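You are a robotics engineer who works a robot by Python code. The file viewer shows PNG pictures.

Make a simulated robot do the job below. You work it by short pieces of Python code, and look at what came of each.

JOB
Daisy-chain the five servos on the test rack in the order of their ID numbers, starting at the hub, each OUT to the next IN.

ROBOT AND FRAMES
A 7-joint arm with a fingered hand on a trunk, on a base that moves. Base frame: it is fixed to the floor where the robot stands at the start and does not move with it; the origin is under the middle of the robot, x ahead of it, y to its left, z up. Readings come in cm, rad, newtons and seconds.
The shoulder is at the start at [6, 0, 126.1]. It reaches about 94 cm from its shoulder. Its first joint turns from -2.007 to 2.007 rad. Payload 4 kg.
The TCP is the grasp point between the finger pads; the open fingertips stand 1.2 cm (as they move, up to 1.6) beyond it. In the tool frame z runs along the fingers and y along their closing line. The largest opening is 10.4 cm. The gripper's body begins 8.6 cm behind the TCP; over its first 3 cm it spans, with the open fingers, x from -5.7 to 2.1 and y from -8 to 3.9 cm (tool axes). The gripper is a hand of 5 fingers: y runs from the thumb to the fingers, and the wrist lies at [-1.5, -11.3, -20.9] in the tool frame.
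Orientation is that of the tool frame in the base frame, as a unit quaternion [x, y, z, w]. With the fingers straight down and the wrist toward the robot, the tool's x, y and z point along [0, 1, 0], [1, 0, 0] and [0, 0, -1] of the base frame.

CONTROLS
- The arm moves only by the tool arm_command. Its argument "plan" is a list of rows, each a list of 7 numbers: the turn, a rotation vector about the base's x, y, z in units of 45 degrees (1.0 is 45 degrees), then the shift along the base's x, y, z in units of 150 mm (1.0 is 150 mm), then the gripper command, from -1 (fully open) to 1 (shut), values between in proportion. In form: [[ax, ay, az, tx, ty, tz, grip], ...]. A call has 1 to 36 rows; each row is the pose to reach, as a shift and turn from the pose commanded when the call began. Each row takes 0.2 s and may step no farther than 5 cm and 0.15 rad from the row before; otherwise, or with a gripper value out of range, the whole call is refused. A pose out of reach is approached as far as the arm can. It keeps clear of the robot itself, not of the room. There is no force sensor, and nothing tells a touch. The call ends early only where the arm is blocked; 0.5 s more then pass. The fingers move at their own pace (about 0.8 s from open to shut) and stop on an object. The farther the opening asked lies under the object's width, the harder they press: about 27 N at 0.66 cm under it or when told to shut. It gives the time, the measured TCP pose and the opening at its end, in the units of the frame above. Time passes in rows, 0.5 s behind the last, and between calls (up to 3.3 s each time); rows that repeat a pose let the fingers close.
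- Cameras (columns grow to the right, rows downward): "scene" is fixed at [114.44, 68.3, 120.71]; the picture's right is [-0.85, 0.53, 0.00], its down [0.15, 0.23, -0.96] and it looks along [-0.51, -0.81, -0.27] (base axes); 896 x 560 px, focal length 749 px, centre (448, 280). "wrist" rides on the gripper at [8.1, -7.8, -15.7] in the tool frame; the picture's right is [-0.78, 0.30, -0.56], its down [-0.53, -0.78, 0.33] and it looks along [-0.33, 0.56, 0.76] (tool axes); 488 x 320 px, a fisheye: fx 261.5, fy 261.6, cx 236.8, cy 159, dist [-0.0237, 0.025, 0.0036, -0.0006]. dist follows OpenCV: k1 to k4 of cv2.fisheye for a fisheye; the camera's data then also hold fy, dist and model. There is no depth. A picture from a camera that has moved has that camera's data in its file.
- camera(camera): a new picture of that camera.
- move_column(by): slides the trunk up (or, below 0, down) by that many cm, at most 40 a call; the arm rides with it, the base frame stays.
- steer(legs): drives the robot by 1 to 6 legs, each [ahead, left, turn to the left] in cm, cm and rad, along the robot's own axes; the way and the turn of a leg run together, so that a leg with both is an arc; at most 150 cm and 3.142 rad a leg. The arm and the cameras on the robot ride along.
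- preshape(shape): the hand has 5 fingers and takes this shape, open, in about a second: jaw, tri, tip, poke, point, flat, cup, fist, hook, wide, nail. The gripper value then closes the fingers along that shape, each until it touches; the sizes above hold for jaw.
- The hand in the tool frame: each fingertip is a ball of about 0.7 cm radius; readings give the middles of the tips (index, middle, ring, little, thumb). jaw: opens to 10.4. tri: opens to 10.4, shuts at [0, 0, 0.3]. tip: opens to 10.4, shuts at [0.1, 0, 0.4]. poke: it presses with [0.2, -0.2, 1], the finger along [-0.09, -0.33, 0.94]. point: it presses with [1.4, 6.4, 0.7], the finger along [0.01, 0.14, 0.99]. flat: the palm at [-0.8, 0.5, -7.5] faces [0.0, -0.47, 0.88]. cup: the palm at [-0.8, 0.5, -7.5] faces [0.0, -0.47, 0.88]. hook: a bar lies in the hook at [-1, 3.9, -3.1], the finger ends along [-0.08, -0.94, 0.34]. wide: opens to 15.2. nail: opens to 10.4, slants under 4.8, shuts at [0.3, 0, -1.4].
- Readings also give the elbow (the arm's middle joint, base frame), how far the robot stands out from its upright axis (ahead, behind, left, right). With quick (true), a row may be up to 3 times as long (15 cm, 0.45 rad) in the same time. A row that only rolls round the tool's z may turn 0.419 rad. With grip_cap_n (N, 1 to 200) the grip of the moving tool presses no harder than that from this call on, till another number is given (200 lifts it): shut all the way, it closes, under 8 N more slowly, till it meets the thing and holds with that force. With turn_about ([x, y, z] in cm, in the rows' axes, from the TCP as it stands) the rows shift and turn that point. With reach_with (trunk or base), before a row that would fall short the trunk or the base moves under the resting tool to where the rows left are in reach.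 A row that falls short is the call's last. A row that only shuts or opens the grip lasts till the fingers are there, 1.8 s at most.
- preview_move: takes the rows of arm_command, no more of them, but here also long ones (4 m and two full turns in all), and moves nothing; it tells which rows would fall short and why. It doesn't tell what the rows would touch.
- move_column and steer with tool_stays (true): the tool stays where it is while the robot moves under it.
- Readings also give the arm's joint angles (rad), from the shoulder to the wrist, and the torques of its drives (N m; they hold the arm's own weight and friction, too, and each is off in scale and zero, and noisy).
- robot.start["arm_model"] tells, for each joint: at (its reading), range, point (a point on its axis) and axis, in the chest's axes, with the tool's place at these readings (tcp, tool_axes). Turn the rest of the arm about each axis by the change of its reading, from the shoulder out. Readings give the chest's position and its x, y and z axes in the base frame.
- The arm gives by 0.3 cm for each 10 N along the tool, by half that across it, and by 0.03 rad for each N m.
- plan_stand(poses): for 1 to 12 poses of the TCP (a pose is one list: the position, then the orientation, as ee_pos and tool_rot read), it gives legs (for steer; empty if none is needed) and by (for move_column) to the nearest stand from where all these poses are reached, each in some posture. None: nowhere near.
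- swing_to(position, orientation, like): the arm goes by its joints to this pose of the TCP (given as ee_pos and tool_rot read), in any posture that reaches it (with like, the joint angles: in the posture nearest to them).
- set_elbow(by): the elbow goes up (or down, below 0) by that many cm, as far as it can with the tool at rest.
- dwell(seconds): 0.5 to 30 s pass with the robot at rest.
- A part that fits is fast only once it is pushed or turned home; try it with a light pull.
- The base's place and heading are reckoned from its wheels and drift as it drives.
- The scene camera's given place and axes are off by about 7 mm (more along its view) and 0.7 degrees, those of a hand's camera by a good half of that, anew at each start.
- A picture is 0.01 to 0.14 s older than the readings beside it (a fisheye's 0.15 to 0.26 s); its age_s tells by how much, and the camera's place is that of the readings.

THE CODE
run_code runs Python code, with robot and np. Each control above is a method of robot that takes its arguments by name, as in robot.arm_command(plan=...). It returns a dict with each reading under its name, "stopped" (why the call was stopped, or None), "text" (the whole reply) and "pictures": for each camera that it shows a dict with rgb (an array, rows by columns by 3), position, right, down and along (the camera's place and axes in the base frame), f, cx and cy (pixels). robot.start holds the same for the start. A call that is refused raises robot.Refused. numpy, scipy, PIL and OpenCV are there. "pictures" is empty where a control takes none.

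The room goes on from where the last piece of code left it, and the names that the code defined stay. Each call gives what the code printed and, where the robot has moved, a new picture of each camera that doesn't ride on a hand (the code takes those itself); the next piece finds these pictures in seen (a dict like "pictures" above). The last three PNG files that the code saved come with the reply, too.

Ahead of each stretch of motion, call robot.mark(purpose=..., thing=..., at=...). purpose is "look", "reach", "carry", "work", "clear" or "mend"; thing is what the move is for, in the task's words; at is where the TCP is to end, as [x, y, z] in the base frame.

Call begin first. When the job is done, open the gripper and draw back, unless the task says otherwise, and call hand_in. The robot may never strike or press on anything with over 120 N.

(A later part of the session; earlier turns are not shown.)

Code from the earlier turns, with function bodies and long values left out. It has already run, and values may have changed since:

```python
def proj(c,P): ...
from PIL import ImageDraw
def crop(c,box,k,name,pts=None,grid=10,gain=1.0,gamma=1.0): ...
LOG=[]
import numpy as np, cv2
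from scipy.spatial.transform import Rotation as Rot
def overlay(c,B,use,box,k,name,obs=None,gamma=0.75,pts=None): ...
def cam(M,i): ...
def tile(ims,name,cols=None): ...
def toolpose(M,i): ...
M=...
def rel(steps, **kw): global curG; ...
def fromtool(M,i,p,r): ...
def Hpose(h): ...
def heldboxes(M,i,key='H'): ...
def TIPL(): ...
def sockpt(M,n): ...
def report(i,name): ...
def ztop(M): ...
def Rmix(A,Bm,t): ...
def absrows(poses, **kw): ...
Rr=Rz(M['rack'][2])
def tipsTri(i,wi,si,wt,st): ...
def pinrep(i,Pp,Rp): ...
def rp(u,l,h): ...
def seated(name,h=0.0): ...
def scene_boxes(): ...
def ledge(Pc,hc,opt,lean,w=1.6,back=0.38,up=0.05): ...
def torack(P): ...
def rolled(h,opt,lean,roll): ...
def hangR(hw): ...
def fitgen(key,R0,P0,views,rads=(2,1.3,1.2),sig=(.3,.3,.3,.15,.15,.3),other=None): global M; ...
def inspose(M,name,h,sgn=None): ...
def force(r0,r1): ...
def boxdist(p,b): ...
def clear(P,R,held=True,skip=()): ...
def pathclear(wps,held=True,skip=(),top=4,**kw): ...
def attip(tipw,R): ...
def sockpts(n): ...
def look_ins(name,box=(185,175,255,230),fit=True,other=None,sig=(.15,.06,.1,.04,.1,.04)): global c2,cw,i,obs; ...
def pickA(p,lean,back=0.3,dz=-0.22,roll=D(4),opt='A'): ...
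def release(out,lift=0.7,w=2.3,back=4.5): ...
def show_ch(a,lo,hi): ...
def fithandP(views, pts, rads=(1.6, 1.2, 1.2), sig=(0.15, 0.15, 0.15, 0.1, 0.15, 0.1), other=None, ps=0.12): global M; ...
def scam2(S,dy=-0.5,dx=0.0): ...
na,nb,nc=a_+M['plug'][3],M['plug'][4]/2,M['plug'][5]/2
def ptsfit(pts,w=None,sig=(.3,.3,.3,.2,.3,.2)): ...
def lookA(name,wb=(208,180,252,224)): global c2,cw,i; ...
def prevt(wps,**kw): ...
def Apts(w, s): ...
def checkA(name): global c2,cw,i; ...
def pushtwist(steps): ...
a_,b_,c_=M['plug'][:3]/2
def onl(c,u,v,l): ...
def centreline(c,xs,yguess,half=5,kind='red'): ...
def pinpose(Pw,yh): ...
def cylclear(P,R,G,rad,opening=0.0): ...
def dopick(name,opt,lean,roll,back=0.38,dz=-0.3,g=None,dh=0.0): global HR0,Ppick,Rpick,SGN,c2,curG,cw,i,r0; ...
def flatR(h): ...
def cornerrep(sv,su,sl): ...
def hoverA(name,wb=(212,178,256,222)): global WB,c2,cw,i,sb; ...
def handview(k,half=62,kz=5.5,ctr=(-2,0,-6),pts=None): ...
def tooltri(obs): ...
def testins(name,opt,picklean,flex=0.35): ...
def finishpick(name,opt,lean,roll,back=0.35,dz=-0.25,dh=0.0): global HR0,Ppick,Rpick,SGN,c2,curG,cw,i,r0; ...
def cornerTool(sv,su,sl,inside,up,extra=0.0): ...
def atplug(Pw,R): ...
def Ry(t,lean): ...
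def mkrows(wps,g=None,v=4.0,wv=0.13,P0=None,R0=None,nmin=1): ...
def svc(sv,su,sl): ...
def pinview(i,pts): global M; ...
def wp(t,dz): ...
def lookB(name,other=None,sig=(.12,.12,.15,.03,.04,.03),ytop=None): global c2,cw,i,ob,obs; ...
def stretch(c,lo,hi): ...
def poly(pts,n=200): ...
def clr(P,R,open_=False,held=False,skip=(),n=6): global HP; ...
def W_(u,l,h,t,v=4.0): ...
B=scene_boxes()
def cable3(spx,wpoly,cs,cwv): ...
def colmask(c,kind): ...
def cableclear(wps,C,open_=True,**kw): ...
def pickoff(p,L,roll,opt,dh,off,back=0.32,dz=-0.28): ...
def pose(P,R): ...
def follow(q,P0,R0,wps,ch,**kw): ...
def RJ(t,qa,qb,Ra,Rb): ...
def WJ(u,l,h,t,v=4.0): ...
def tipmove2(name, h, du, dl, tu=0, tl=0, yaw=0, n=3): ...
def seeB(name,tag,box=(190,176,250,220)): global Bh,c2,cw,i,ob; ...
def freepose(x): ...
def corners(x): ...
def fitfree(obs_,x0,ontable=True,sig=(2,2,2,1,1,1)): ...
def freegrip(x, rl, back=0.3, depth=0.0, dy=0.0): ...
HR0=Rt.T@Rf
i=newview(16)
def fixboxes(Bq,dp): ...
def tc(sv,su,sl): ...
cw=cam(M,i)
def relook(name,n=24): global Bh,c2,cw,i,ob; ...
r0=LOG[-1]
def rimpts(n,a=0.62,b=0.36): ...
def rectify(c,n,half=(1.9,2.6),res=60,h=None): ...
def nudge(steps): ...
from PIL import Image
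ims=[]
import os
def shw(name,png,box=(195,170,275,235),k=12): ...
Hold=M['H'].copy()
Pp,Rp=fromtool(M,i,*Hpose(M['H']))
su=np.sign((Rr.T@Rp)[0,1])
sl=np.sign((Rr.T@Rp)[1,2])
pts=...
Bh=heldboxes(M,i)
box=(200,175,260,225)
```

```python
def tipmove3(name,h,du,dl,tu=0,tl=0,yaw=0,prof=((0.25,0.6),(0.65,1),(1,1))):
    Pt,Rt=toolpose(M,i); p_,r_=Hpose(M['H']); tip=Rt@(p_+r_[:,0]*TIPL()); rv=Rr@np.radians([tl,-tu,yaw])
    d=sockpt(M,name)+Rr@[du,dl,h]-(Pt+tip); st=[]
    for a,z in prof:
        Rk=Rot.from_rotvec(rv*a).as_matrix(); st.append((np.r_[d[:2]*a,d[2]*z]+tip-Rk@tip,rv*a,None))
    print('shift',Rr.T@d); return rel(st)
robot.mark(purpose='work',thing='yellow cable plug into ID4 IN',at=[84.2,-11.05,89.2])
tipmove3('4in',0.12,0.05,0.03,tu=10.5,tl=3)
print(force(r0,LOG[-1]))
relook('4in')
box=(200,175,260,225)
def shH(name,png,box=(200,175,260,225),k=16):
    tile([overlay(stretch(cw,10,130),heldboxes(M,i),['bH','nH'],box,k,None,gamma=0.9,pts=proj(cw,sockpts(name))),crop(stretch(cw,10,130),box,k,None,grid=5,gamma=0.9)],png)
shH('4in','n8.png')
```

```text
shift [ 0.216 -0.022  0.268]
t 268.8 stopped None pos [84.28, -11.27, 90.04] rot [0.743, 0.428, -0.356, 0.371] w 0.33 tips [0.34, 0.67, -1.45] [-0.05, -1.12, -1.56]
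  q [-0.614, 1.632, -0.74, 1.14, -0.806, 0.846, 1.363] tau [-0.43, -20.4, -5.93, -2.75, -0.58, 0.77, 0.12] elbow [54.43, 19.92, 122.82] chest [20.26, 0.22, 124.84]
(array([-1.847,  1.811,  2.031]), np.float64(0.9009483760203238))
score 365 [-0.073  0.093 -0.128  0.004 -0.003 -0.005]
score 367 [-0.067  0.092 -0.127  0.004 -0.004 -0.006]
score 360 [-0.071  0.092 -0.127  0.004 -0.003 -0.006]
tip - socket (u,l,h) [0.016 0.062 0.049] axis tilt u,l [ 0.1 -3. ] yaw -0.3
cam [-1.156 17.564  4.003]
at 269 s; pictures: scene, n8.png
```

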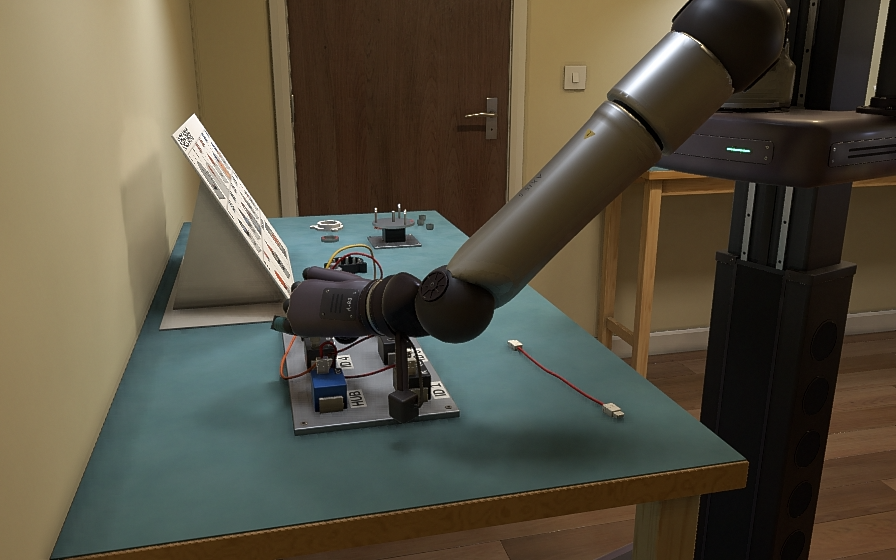

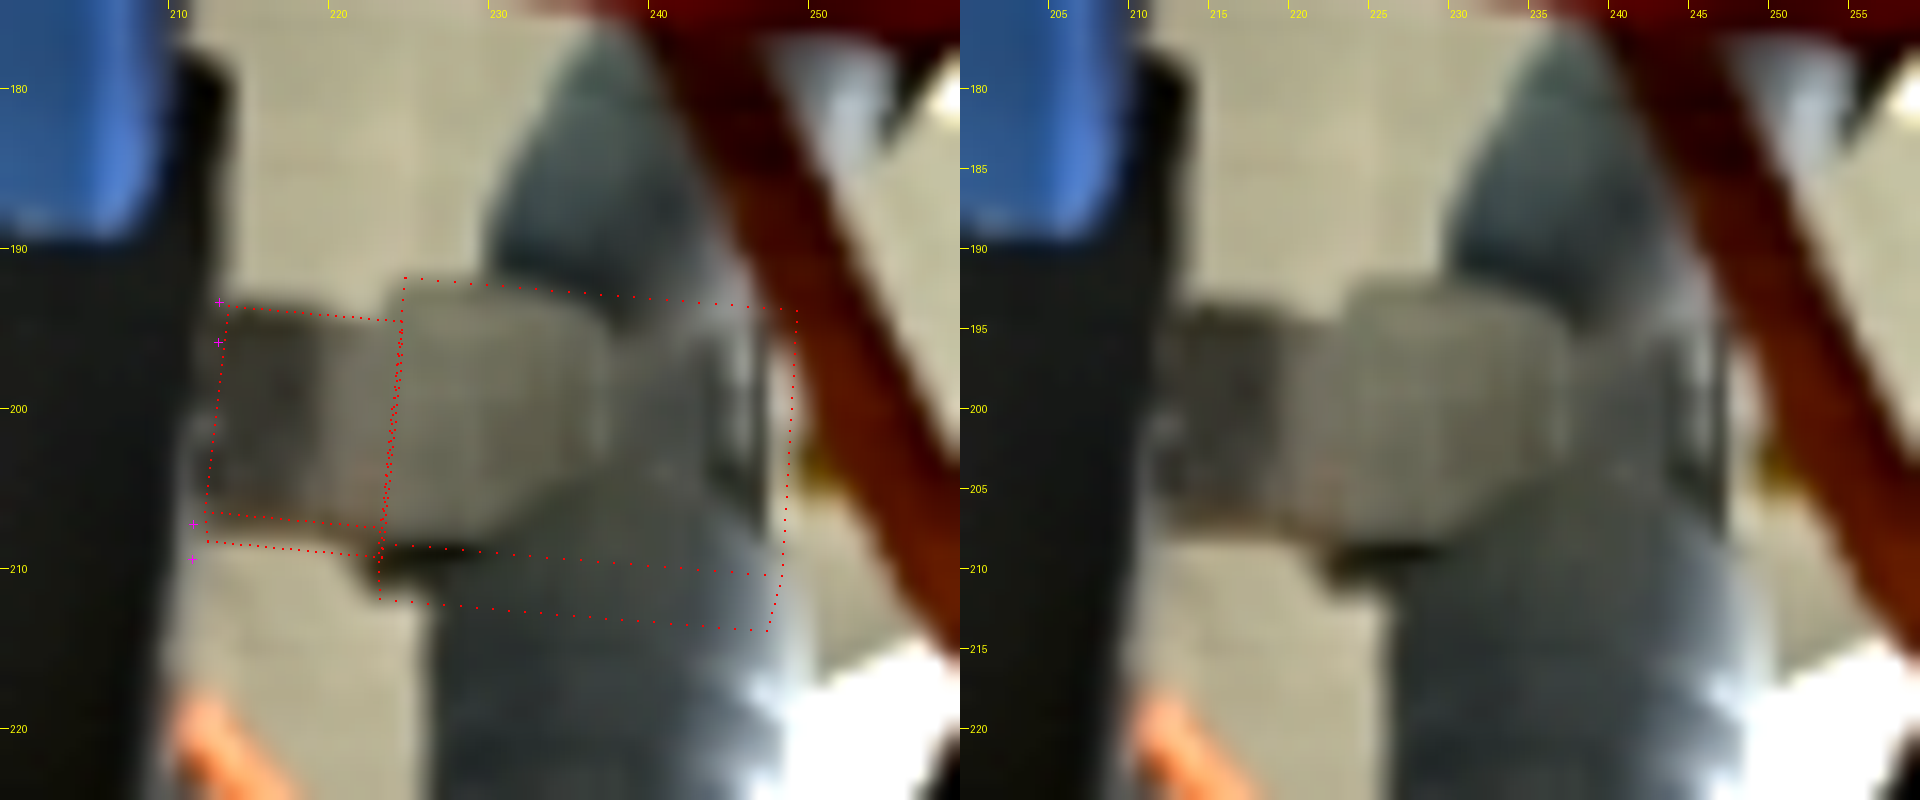

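```python
r0b=LOG[-1]
nudge([(0.01,-0.02,-0.2,0,0),(0.02,-0.05,-0.45,0,0)])
print(force(r0,LOG[-1]),force(r0b,LOG[-1]))
relook('4in')
shH('4in','n9.png')
```

```text
t 269.5 stopped None pos [84.23, -11.23, 89.77] rot [0.744, 0.427, -0.354, 0.373] w 0.32 tips [0.34, 0.67, -1.45] [-0.08, -1.04, -1.54]
  q [-0.613, 1.637, -0.738, 1.134, -0.806, 0.85, 1.365] tau [-0.11, -17.57, -3.03, -1.99, 0.27, -0.1, 0.1] elbow [54.38, 20.06, 122.56] chest [20.21, 0.23, 124.85]
(array([-0.551,  2.003,  8.118]), np.float64(7.662758835735087)) (array([1.293, 0.196, 6.083]), np.float64(6.756408256002734))
score 316 [-0.183 -0.031 -0.19   0.002  0.023  0.017]
score 338 [ 0.107 -0.057 -0.1    0.003  0.     0.001]
score 332 [ 0.101 -0.057 -0.099  0.003  0.001  0.002]
tip - socket (u,l,h) [0.109 0.073 0.016] axis tilt u,l [ 0.5 -3. ] yaw -0.6
cam [-0.996 17.6    3.912]
at 270 s; pictures: scene, n9.png
```

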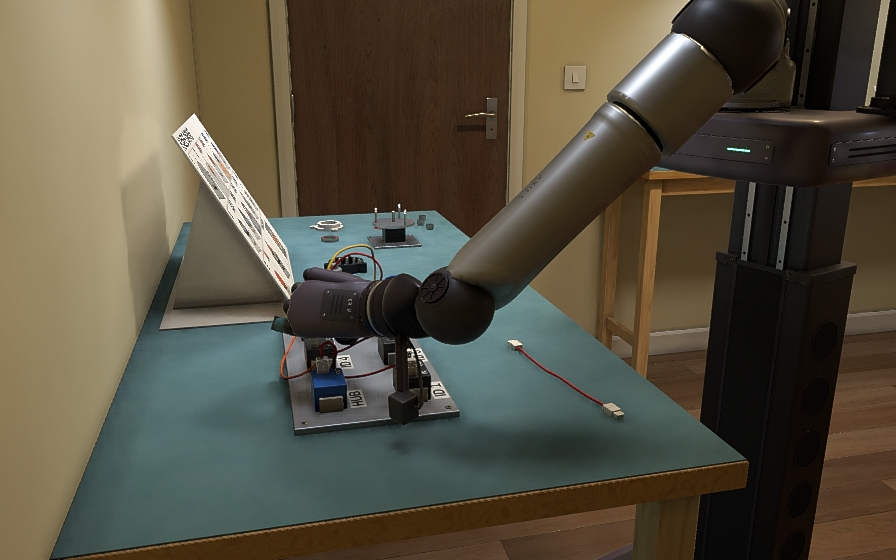

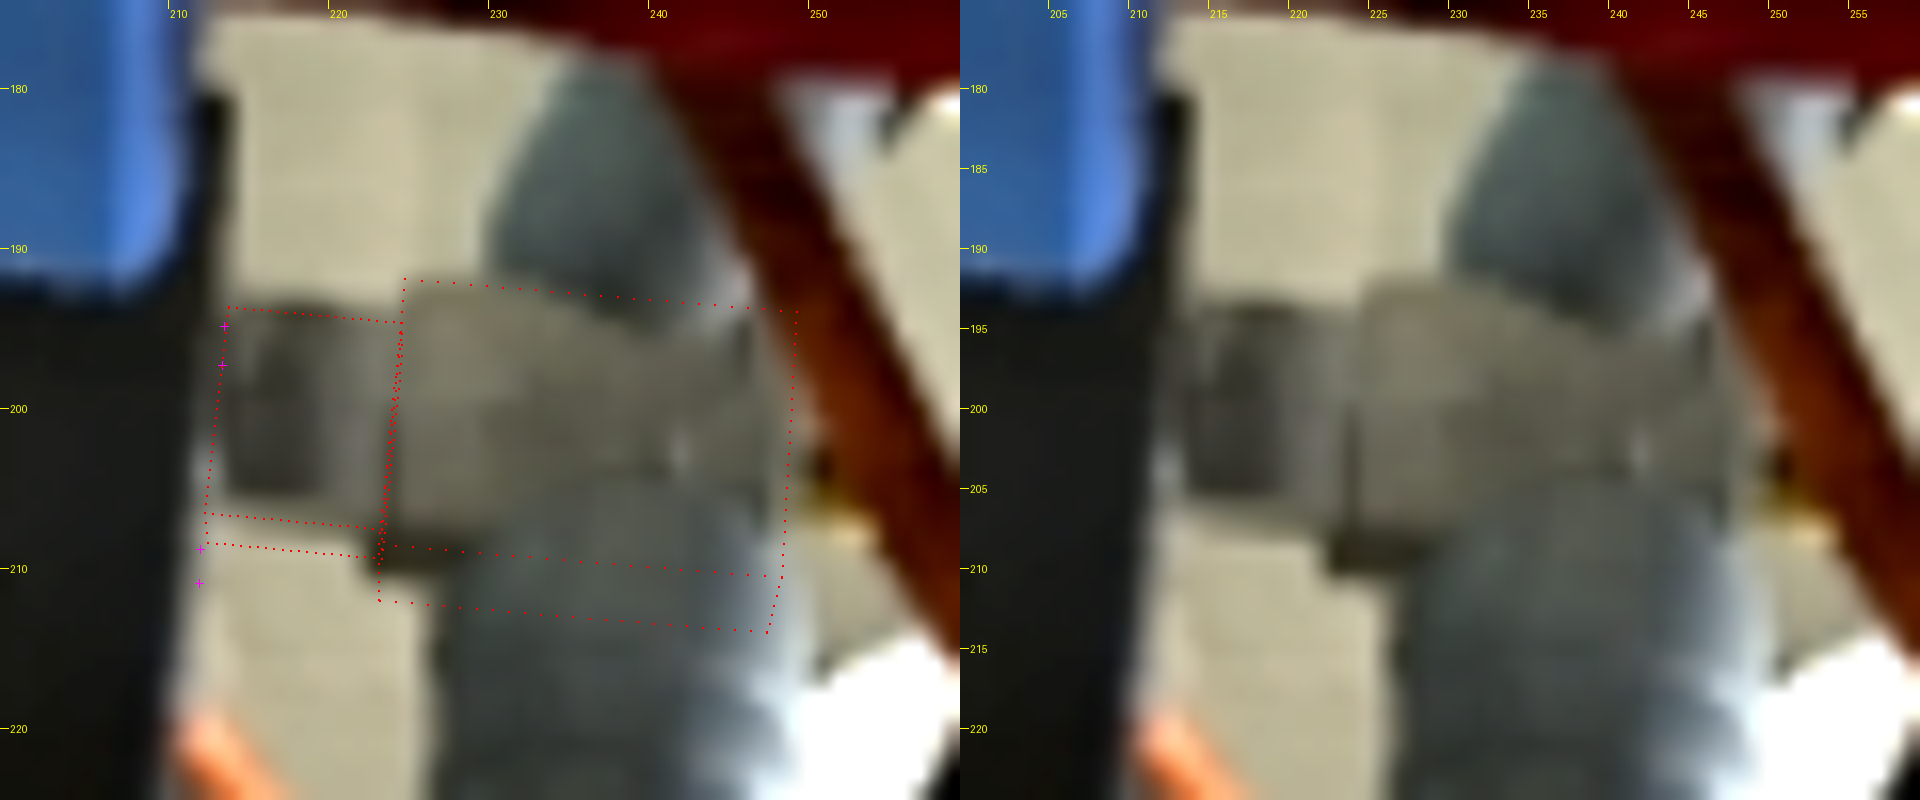

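```python
ims=[]
def zoom(c,box,k,lo=10,hi=130,gamma=0.8):
    a=np.clip((c['rgb'].astype(float)-lo)/(hi-lo),0,1)**gamma*255
    sub=a[box[1]:box[3],box[0]:box[2]].astype(np.uint8)
    im=Image.fromarray(sub).resize(((box[2]-box[0])*k,(box[3]-box[1])*k),Image.NEAREST); d=ImageDraw.Draw(im)
    for x in range((box[0]//5+1)*5,box[2],5): X=(x-box[0]+.5)*k; d.line([X,0,X,8],fill=(255,255,0)); d.text((X+2,8),str(x),fill=(255,255,0))
    for y in range((box[1]//5+1)*5,box[3],5): Y=(y-box[1]+.5)*k; d.line([0,Y,8,Y],fill=(255,255,0)); d.text((10,Y-5),str(y),fill=(255,255,0))
    return im
print(i)
for k in (203,209,211,215,217,219,221):
    im=crop(stretch(cam(M,k),10,130),(206,183,254,217),13,None,grid=5,gamma=0.8); ImageDraw.Draw(im).text((300,22),str(k),fill=(0,255,0)); ims.append(im)
tile(ims[1:],'n10.png',cols=3)
np.set_printoptions(linewidth=200)
for k in (215,217,219,221):
    g=cam(M,k)['rgb'].astype(float).mean(2); print(k); print('   ',np.arange(217,229))
    for y in range(205,214): print(y,g[y,217:229].round().astype(int))
```

```text
221
215
    [217 218 219 220 221 222 223 224 225 226 227 228]
205 [32 39 40 39 40 48 56 56 54 53 52 51]
206 [52 49 47 46 44 50 58 55 55 52 51 49]
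207 [77 71 66 63 58 60 63 57 55 53 50 48]
208 [93 91 86 81 76 74 70 57 53 50 49 48]
209 [95 94 92 90 89 85 75 55 44 41 42 42]
210 [93 93 94 91 91 87 74 46 44 47 48 44]
211 [93 93 95 92 93 92 84 55 55 56 51 39]
212 [93 94 93 92 93 94 91 76 76 63 46 32]
213 [94 94 92 92 93 93 95 94 95 64 34 27]
217
    [217 218 219 220 221 222 223 224 225 226 227 228]
205 [27 33 38 38 42 48 52 48 50 50 49 47]
206 [42 41 39 38 42 49 54 47 50 50 48 45]
207 [68 64 61 55 56 58 55 46 50 50 48 45]
208 [91 87 86 78 74 67 57 46 48 48 46 44]
209 [94 94 93 86 79 67 54 45 40 38 38 39]
210 [94 95 94 92 90 77 58 44 43 41 42 43]
211 [94 95 95 94 92 86 74 53 51 48 45 43]
212 [94 95 95 94 92 91 87 75 74 68 54 36]
213 [95 95 95 94 93 93 93 94 96 87 61 28]
219
    [217 218 219 220 221 222 223 224 225 226 227 228]
205 [34 40 48 49 54 54 53 55 55 54 51 51]
206 [35 40 47 48 53 53 52 56 55 53 51 49]
207 [40 42 45 42 47 48 48 51 51 49 48 46]
208 [56 56 55 47 44 41 39 40 40 38 37 37]
209 [82 82 81 75 60 44 31 22 19 17 16 16]
210 [85 86 87 87 71 48 26 22 22 21 21 26]
211 [86 86 87 89 83 63 40 38 40 30 25 29]
212 [86 86 86 89 90 81 68 68 69 50 32 28]
213 [86 86 86 88 91 92 92 94 95 67 38 28]
221
    [217 218 219 220 221 222 223 224 225 226 227 228]
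205 [29 31 36 44 51 54 49 39 49 51 50 50]
206 [45 46 47 49 50 52 48 38 48 50 48 48]
207 [59 57 54 52 50 47 41 33 40 42 41 42]
208 [74 71 67 66 61 46 31 27 29 30 30 32]
209 [91 91 91 93 87 59 26 25 27 26 25 24]
210 [89 90 90 91 91 64 30 29 29 28 28 28]
211 [90 90 89 90 92 80 65 65 57 47 37 32]
212 [90 90 89 90 92 90 89 91 82 61 41 32]
213 [90 90 90 90 90 92 94 96 95 68 39 31]
at 270 s; pictures: n10.png
```

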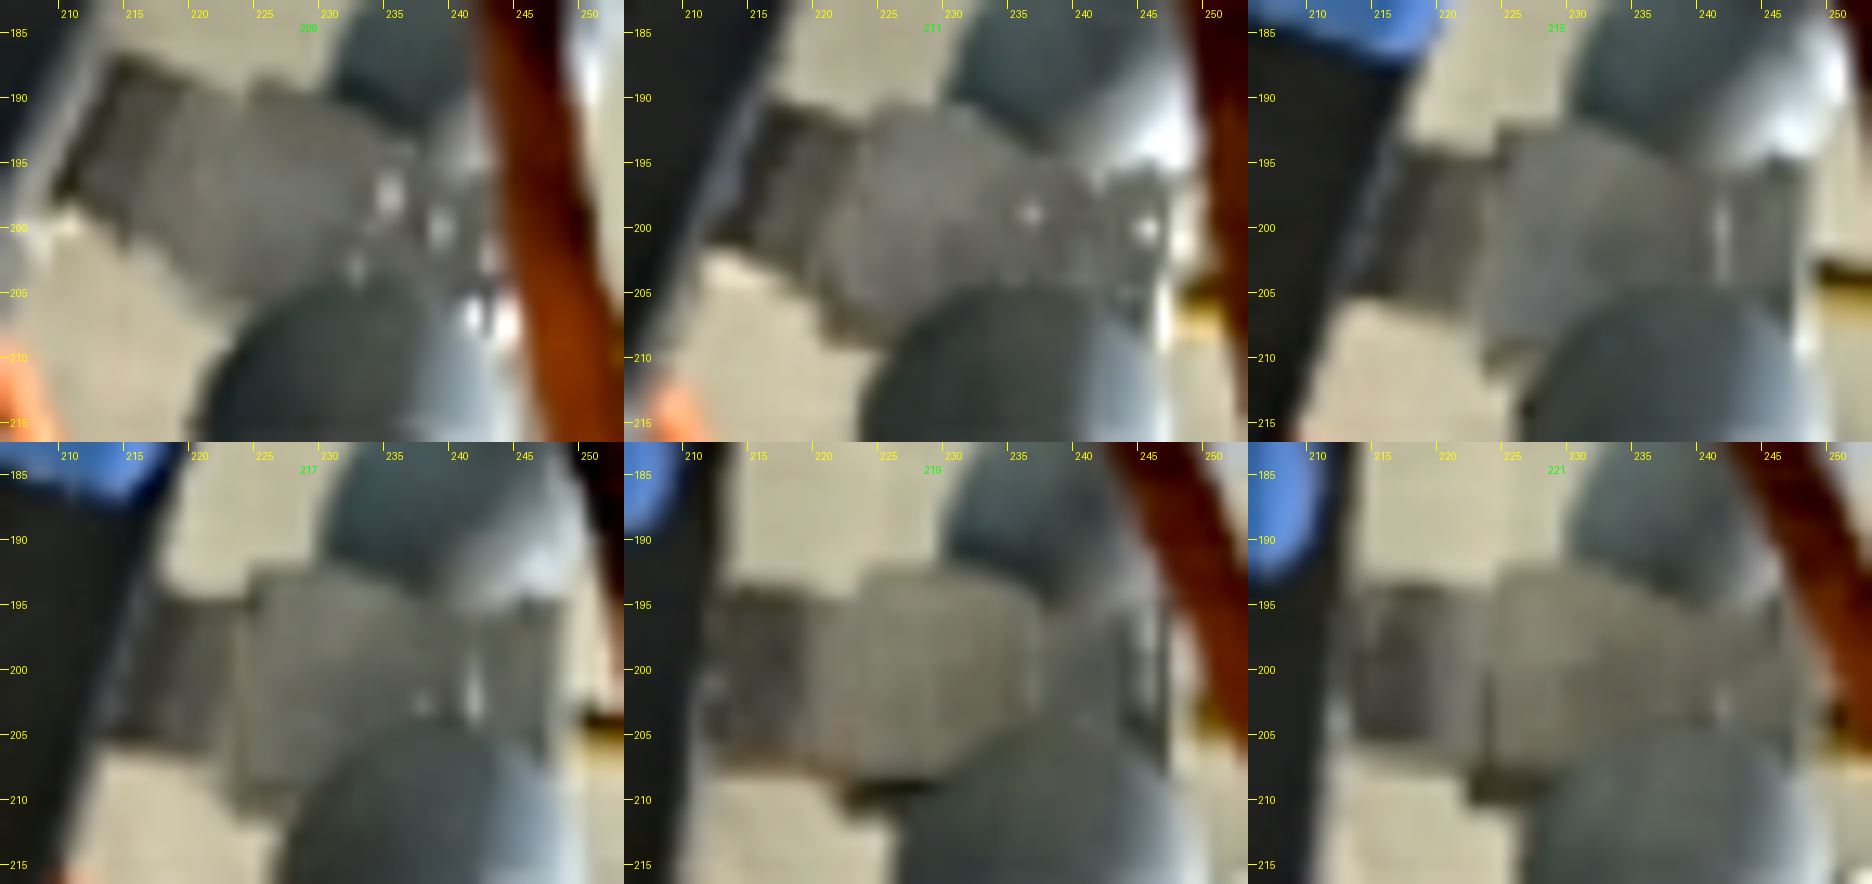

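```python
nudge([(-0.02,-0.03,0.2,0,0),(-0.11,-0.1,0.22,0,0)])
print(force(r0,LOG[-1]),force(r0b,LOG[-1]))
relook('4in')
shH('4in','n11.png')
```

```text
t 270.4 stopped None pos [84.03, -11.4, 89.96] rot [0.744, 0.428, -0.353, 0.371] w 0.32 tips [0.34, 0.67, -1.45] [-0.05, -1.09, -1.59]
  q [-0.616, 1.634, -0.742, 1.145, -0.806, 0.843, 1.37] tau [-0.06, -18.44, -4.34, -0.63, 0.02, 0.23, 0.07] elbow [54.44, 19.93, 122.36] chest [20.26, 0.23, 124.84]
(array([1.996, 2.02 , 4.319]), np.float64(5.202459407579358)) (array([3.842, 0.198, 2.29 ]), np.float64(4.30740260448655))
score 295 [ 0.107 -0.002 -0.145  0.005 -0.004  0.011]
score 352 [-0.051 -0.032 -0.182  0.005  0.002  0.   ]
score 287 [ 0.117 -0.003 -0.141  0.005 -0.005  0.01 ]
tip - socket (u,l,h) [-0.026  0.003  0.028] axis tilt u,l [ 0.5 -2.9] yaw -0.5
cam [-1.159 17.519  3.939]
at 270 s; pictures: scene, n11.png
```

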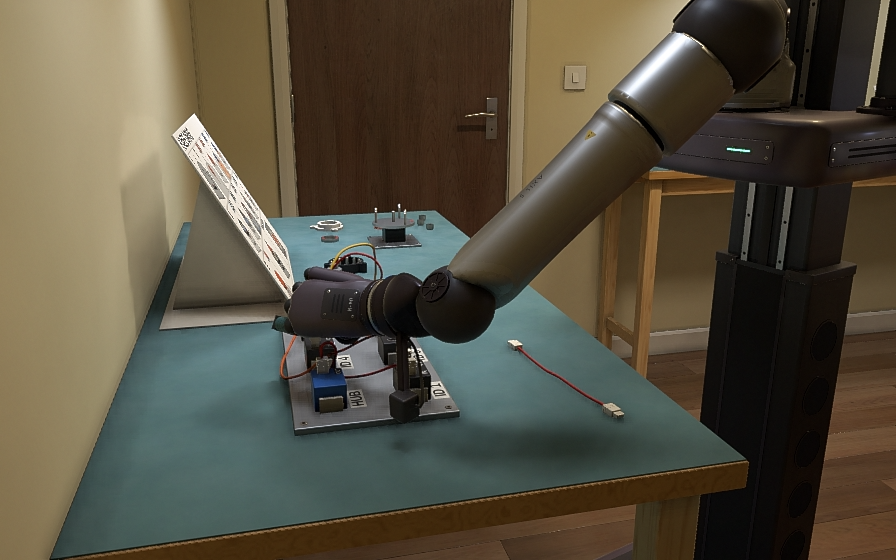

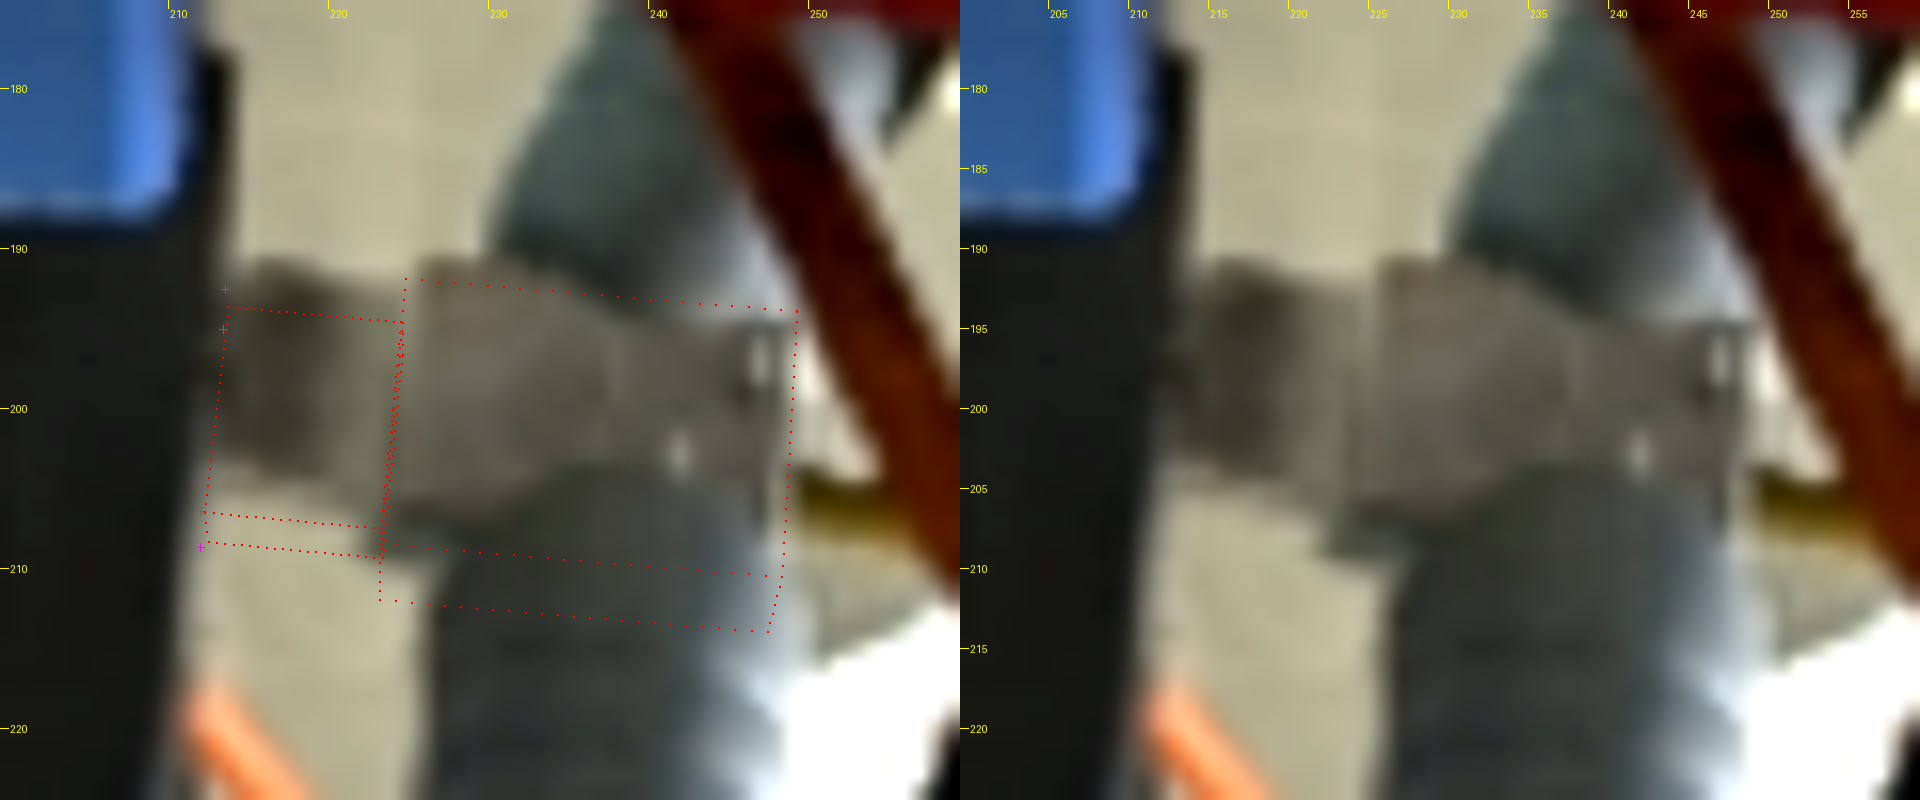

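```python
import cv2
from scipy.ndimage import gaussian_filter
def faces(lo,hi):
    F=[]
    for ax in range(3):
        o=[k for k in range(3) if k!=ax]
        for s in (0,1):
            pts=[]
            for a,b in ((0,0),(1,0),(1,1),(0,1)):
                p=np.zeros(3); p[ax]=(lo,hi)[s][ax]; p[o[0]]=(lo,hi)[a][o[0]]; p[o[1]]=(lo,hi)[b][o[1]]; pts.append(p)
            n=np.zeros(3); n[ax]=2*s-1; F.append((np.array(pts),n))
    return F
FB=faces([-a_,-b_,-c_],[a_,b_,c_]); FN=faces([a_,-nb,-nc],[na,nb,nc])
def rend(c,Pp,Rp,box,ss=12,sig=0.6):
    W,H_=box[2]-box[0],box[3]-box[1]; lab=np.zeros((H_*ss,W*ss),np.uint8); cp=Rp.T@(np.array(c['position'])-Pp)
    order=[(FB,1),(FN,7)] if cp[0]>a_ else [(FN,7),(FB,1)]
    for F,o in order:
        for k,(pts,n) in enumerate(F):
            if (cp-pts[0])@n>0 and not(o==7 and k==0):
                q=proj(c,pts@Rp.T+Pp); q=((q-[box[0],box[1]]+0.5)*ss-0.5)*16
                cv2.fillPoly(lab,[q.round().astype(np.int32)],o+k,shift=4)
    L={}
    for k in np.unique(lab):
        L[k]=gaussian_filter((lab==k).reshape(H_,ss,W,ss).mean((1,3)),sig)
    return L
def rfit(k,mask,box,h0,phis,sigp=(.08,.08,.08),show_=False,blur=0.6):
    c=cam(M,k); img=c['rgb'][box[1]:box[3],box[0]:box[2]].astype(float); yy,xx=np.mgrid[box[1]:box[3],box[0]:box[2]]
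    X=(xx-xx.mean())/10; Y=(yy-yy.mean())/10; Pp0,Rp0=fromtool(M,k,*Hpose(h0)); los=Pp0-np.array(c['position']); los/=np.linalg.norm(los); lat=np.cross(los,[0,0,1.]); lat/=np.linalg.norm(lat)
    def ps(x,phi):
        R=Rot.from_rotvec(Rr@np.radians([phi,-x[2],0])).as_matrix()@Rp0; return Pp0+x[0]*lat+[0,0,x[1]],R
    def res(x,phi,ret=False):
        L=rend(c,*ps(x,phi),box,sig=blur); cols=[];reg=[]
        for j in range(13):
            m=L.get(j,np.zeros_like(X)); cols+= [m,m*X,m*Y,m*X*X]; reg+=[1e-3,.3,.3,.3]
        A=np.array([q[mask] for q in cols]).T; b=img[mask]
        co=np.linalg.solve(A.T@A+np.diag(np.array(reg)**2),A.T@b); r=A@co-b
        if ret: return np.einsum('kij,kc->ijc',np.array(cols),co)
        return r.mean(1)
    out=[];x=np.zeros(3)
    for phi in phis:
        for it in range(6):
            r=res(x,phi); J=np.array([(res(x+d,phi)-res(x-d,phi))/2 for d in np.diag([.02,.02,1.])]).T
            x=x-np.array([.02,.02,1.])*np.clip(np.linalg.lstsq(J,r,rcond=None)[0],-3,3)
        r=res(x,phi); Pp,Rp=ps(x,phi); out.append((np.sqrt((r**2).mean()),phi,x.copy(),Rr.T@(Pp+Rp[:,0]*na-sockpt(M,NAME)),np.degrees(Rr.T@Rp[:,0])[:2],res(x,phi,True),Pp,Rp))
    return out,img
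NAME='4in'; box=(212,186,234,216); ims=[]
for k,x0 in ((215,219.5),(217,219.5),(219,215),(221,215.5),(223,215.5)):
    yy,xx=np.mgrid[box[1]:box[3],box[0]:box[2]]
    mask=(xx>x0-(yy-194)*(0.33 if k<219 else .1))&~((yy<195.5)&(xx>228))&~((xx>224.5)&(yy>211))&~((xx>226.5)&(yy>204.5))&(yy>187)&(xx<231)
    out,img=rfit(k,mask,box,M['H'],range(-6,22,3)); b=min(out,key=lambda o:o[0])
    print(k,[(round(o[4][1]),round(o[0],2)) for o in out]); print('   best tip',b[3],'tilt',b[4].round(1))
    for a in (img*(0.5+0.5*mask[...,None]),b[5]): ims.append(Image.fromarray(np.clip(a*2,0,255).astype(np.uint8)).resize((22*12,30*12),Image.NEAREST))
tile(ims[::2]+ims[1::2],'n12.png',cols=5)
```

```text
215 [(-14, np.float64(3.29)), (-11, np.float64(3.25)), (-8, np.float64(3.22)), (-5, np.float64(2.94)), (-2, np.float64(2.9)), (1, np.float64(2.89)), (3, np.float64(3.03)), (6, np.float64(3.16)), (9, np.float64(3.32)), (12, np.float64(3.44))]
   best tip [-0.233  0.278 -0.111] tilt [-13.2   0.5]
217 [(-13, np.float64(2.83)), (-10, np.float64(2.84)), (-7, np.float64(2.89)), (-4, np.float64(2.72)), (-1, np.float64(2.74)), (2, np.float64(2.87)), (5, np.float64(3.08)), (8, np.float64(3.27)), (11, np.float64(3.42)), (14, np.float64(3.69))]
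   best tip [-0.193  0.133 -0.153] tilt [-11.9  -3.8]
219 [(-9, np.float64(2.63)), (-6, np.float64(2.67)), (-3, np.float64(2.68)), (0, np.float64(2.78)), (3, np.float64(2.76)), (6, np.float64(2.78)), (9, np.float64(2.94)), (12, np.float64(3.04)), (15, np.float64(3.2)), (18, np.float64(3.25))]
   best tip [ 0.122 -0.101 -0.005] tilt [ 4.5 -8.9]
221 [(-9, np.float64(3.39)), (-6, np.float64(3.35)), (-3, np.float64(3.34)), (0, np.float64(3.37)), (3, np.float64(3.27)), (6, np.float64(3.12)), (9, np.float64(3.33)), (12, np.float64(3.65)), (15, np.float64(3.82)), (18, np.float64(3.94))]
   best tip [ 0.109  0.314 -0.   ] tilt [0.4 6. ]
223 [(-9, np.float64(3.07)), (-6, np.float64(3.04)), (-3, np.float64(3.05)), (0, np.float64(3.03)), (3, np.float64(3.04)), (6, np.float64(3.02)), (9, np.float64(3.11)), (12, np.float64(3.24)), (15, np.float64(3.34)), (18, np.float64(3.45))]
   best tip [0.116 0.251 0.017] tilt [5. 6.]
at 270 s; pictures: n12.png
```

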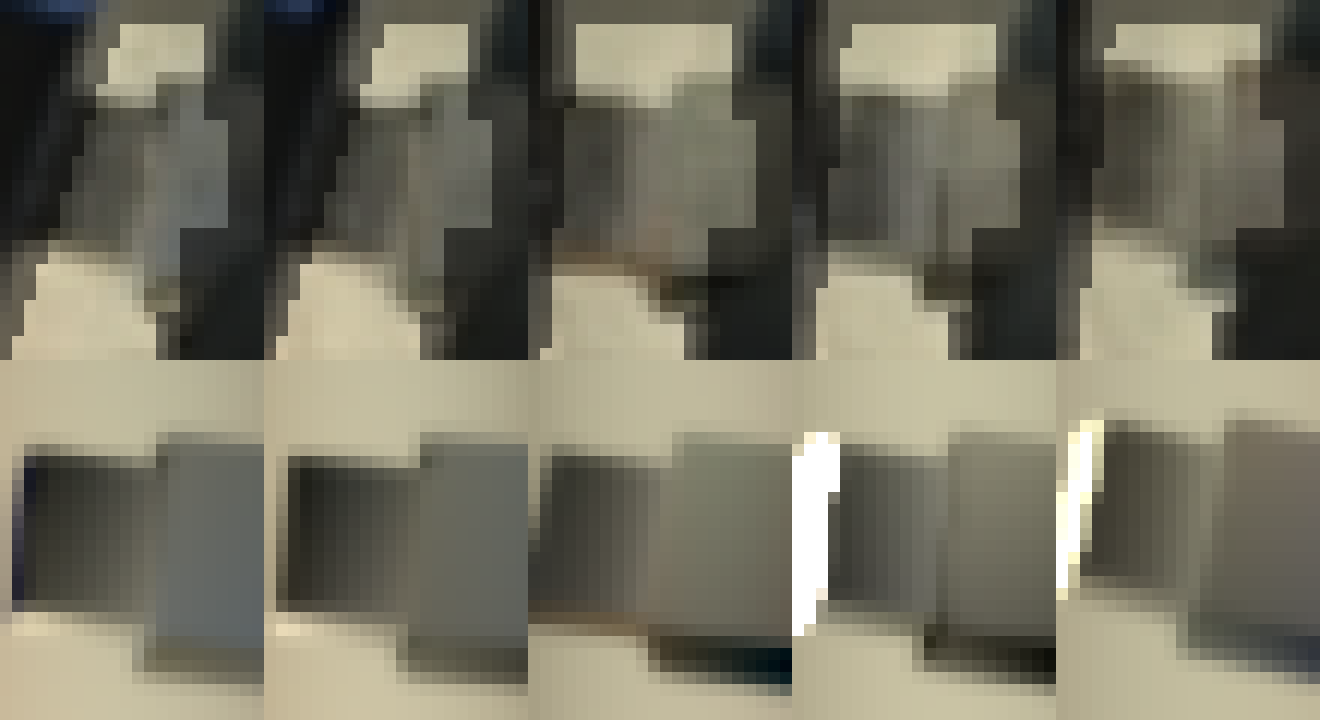

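```python
nudge([(0,0,0.3,0,0),(0,-0.27,0.42,0,0),(0,-0.27,0.24,0,0)])
print(force(r0,LOG[-1]),force(r0b,LOG[-1]))
relook('4in')
shH('4in','n13.png')
```

```text
t 271.4 stopped None pos [83.97, -11.64, 90.03] rot [0.744, 0.428, -0.356, 0.371] w 0.3 tips [0.34, 0.67, -1.45] [-0.05, -1.09, -1.59]
  q [-0.618, 1.632, -0.745, 1.157, -0.808, 0.834, 1.372] tau [-0.08, -20.28, -6.01, -1.86, -0.43, 0.98, -0.04] elbow [54.42, 20.33, 122.55] chest [20.28, 0.22, 124.84]
(array([-0.076,  2.105,  1.15 ]), np.float64(0.9167557898317367)) (array([ 1.771,  0.263, -0.876]), np.float64(0.032989280103448974))
score 374 [-0.056  0.034 -0.127  0.002  0.008  0.009]
score 352 [ 0.025  0.025 -0.1    0.003  0.002  0.003]
score 351 [ 0.024  0.024 -0.1    0.003  0.002  0.003]
tip - socket (u,l,h) [-0.131 -0.397  0.215] axis tilt u,l [ 1.1 -3.2] yaw -0.6
cam [-1.231 17.131  4.   ]
at 271 s; pictures: scene, n13.png
```

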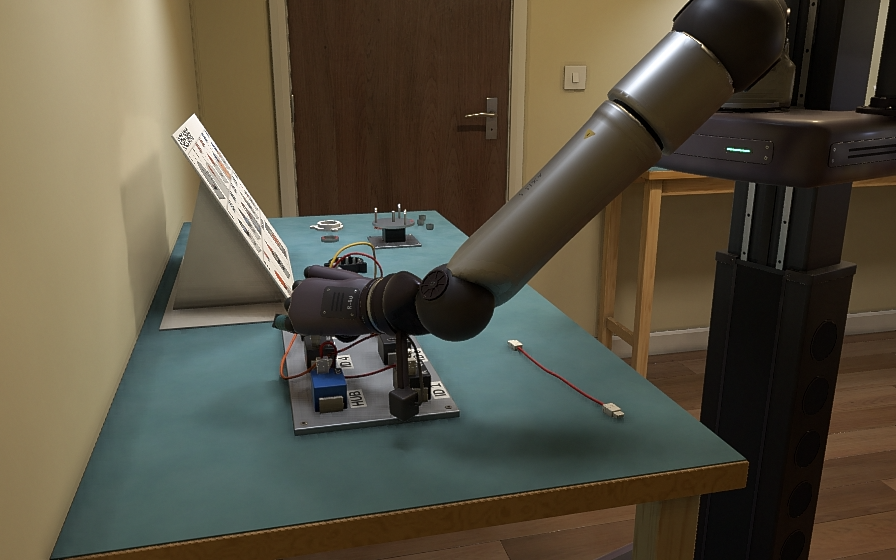

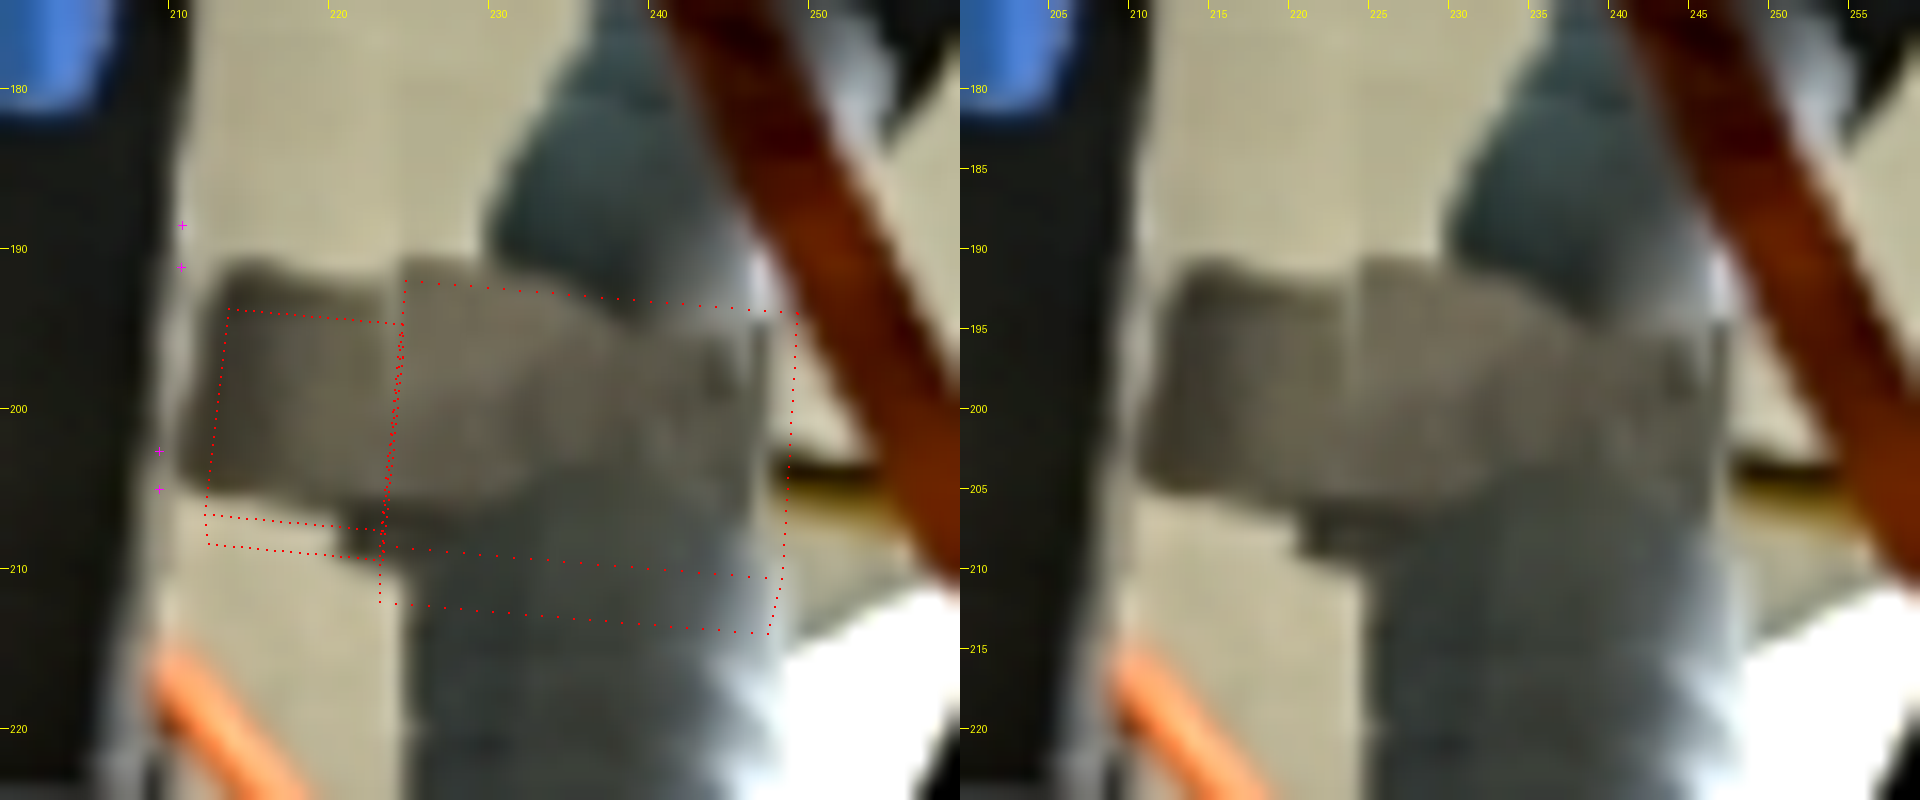

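```python
box=(208,186,234,216); k=i
yy,xx=np.mgrid[box[1]:box[3],box[0]:box[2]]
mask=(xx>212.2-(yy-190)*0.12)&~((yy<193)&(xx>227.5))&~((xx>222.7)&(yy>210))&~((xx>225.5)&(yy>204))&(yy>187)&(xx<231)
out,img=rfit(k,mask,box,M['H'],range(0,25,3))
for o in out: print(round(o[0],2),o[3].round(2),o[4].round(1))
b=min(out,key=lambda o:o[0]); ims=[]
for a in (img*(0.5+0.5*mask[...,None]),b[5]): ims.append(Image.fromarray(np.clip(a*2,0,255).astype(np.uint8)).resize((26*20,30*20),Image.NEAREST))
tile(ims,'n14.png')
```

```text
3.23 [ 0.09 -0.37  0.11] [ 6.9 -3.2]
3.23 [ 0.07 -0.3   0.1 ] [ 6.6 -0.2]
3.31 [ 0.04 -0.22  0.1 ] [5.7 2.8]
3.31 [-0.   -0.14  0.11] [3.5 5.8]
3.25 [-0.03 -0.06  0.12] [2.6 8.8]
3.21 [-0.07  0.03  0.12] [ 0.8 11.7]
3.27 [-0.1   0.1   0.13] [-0.2 14.7]
3.38 [-0.14  0.18  0.13] [-2.3 17.5]
3.61 [-0.18  0.26  0.14] [-4.1 20.4]
at 271 s; pictures: n14.png
```

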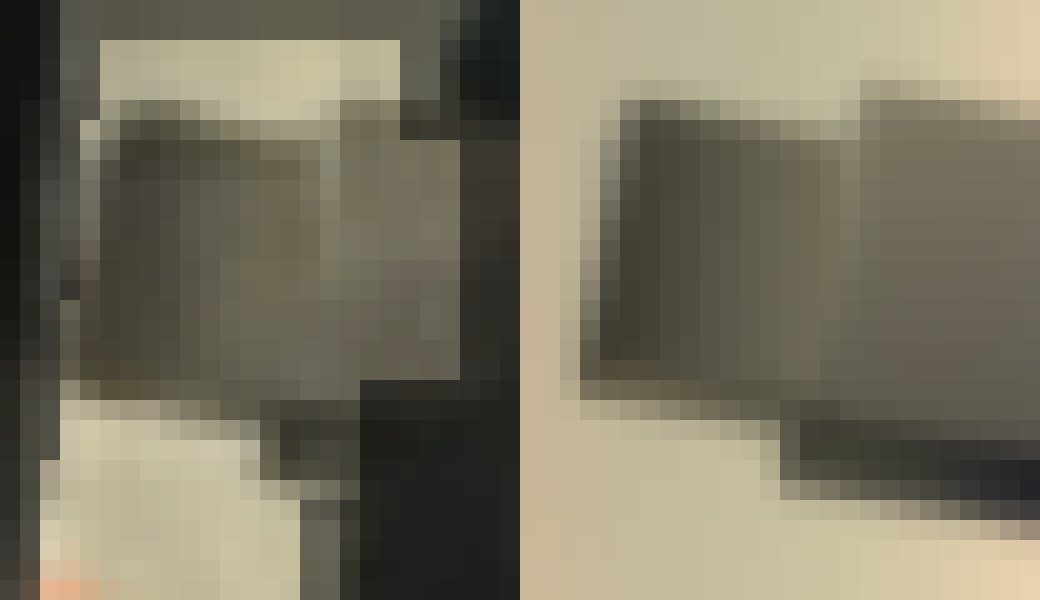

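```python
def setH(k,Pp,Rp):
    Pt,Rt=toolpose(M,k); M['H']=np.r_[Rt.T@(Pp-Pt),Rot.from_matrix(Rt.T@Rp@HR0.T).as_rotvec()]
setH(i,b[6],b[7]); report(i,'4in')
r0=LOG[-1]
nudge([(0.09,-0.04,-0.03,0,0),(0.09,-0.04,-0.22,0,0),(0.08,-0.03,-0.45,0,0)])
print(force(r0,LOG[-1]))
relook('4in')
shH('4in','n15.png')
```

```text
tip - socket (u,l,h) [-0.07   0.025  0.119] axis tilt u,l [ 0.8 11.7] yaw -0.8
t 272.3 stopped None pos [84.07, -11.54, 89.85] rot [0.744, 0.428, -0.355, 0.371] w 0.33 tips [0.34, 0.67, -1.45] [-0.06, -1.13, -1.54]
  q [-0.613, 1.637, -0.744, 1.145, -0.806, 0.84, 1.37] tau [0.1, -17.84, -3.38, -1.69, 0.19, -0.04, 0.11] elbow [54.55, 20.2, 122.66] chest [20.21, 0.23, 124.85]
(array([-0.164,  0.244,  6.141]), np.float64(6.033064220723535))
score 341 [ 0.029  0.1   -0.083  0.003 -0.002  0.001]
score 341 [ 0.028  0.1   -0.082  0.003 -0.002  0.001]
score 346 [ 0.03   0.101 -0.083  0.003 -0.002  0.001]
tip - socket (u,l,h) [ 0.011  0.028 -0.072] axis tilt u,l [ 0.3 11.9] yaw -0.8
cam [-1.157 17.133  3.925]
at 272 s; pictures: scene, n15.png
```

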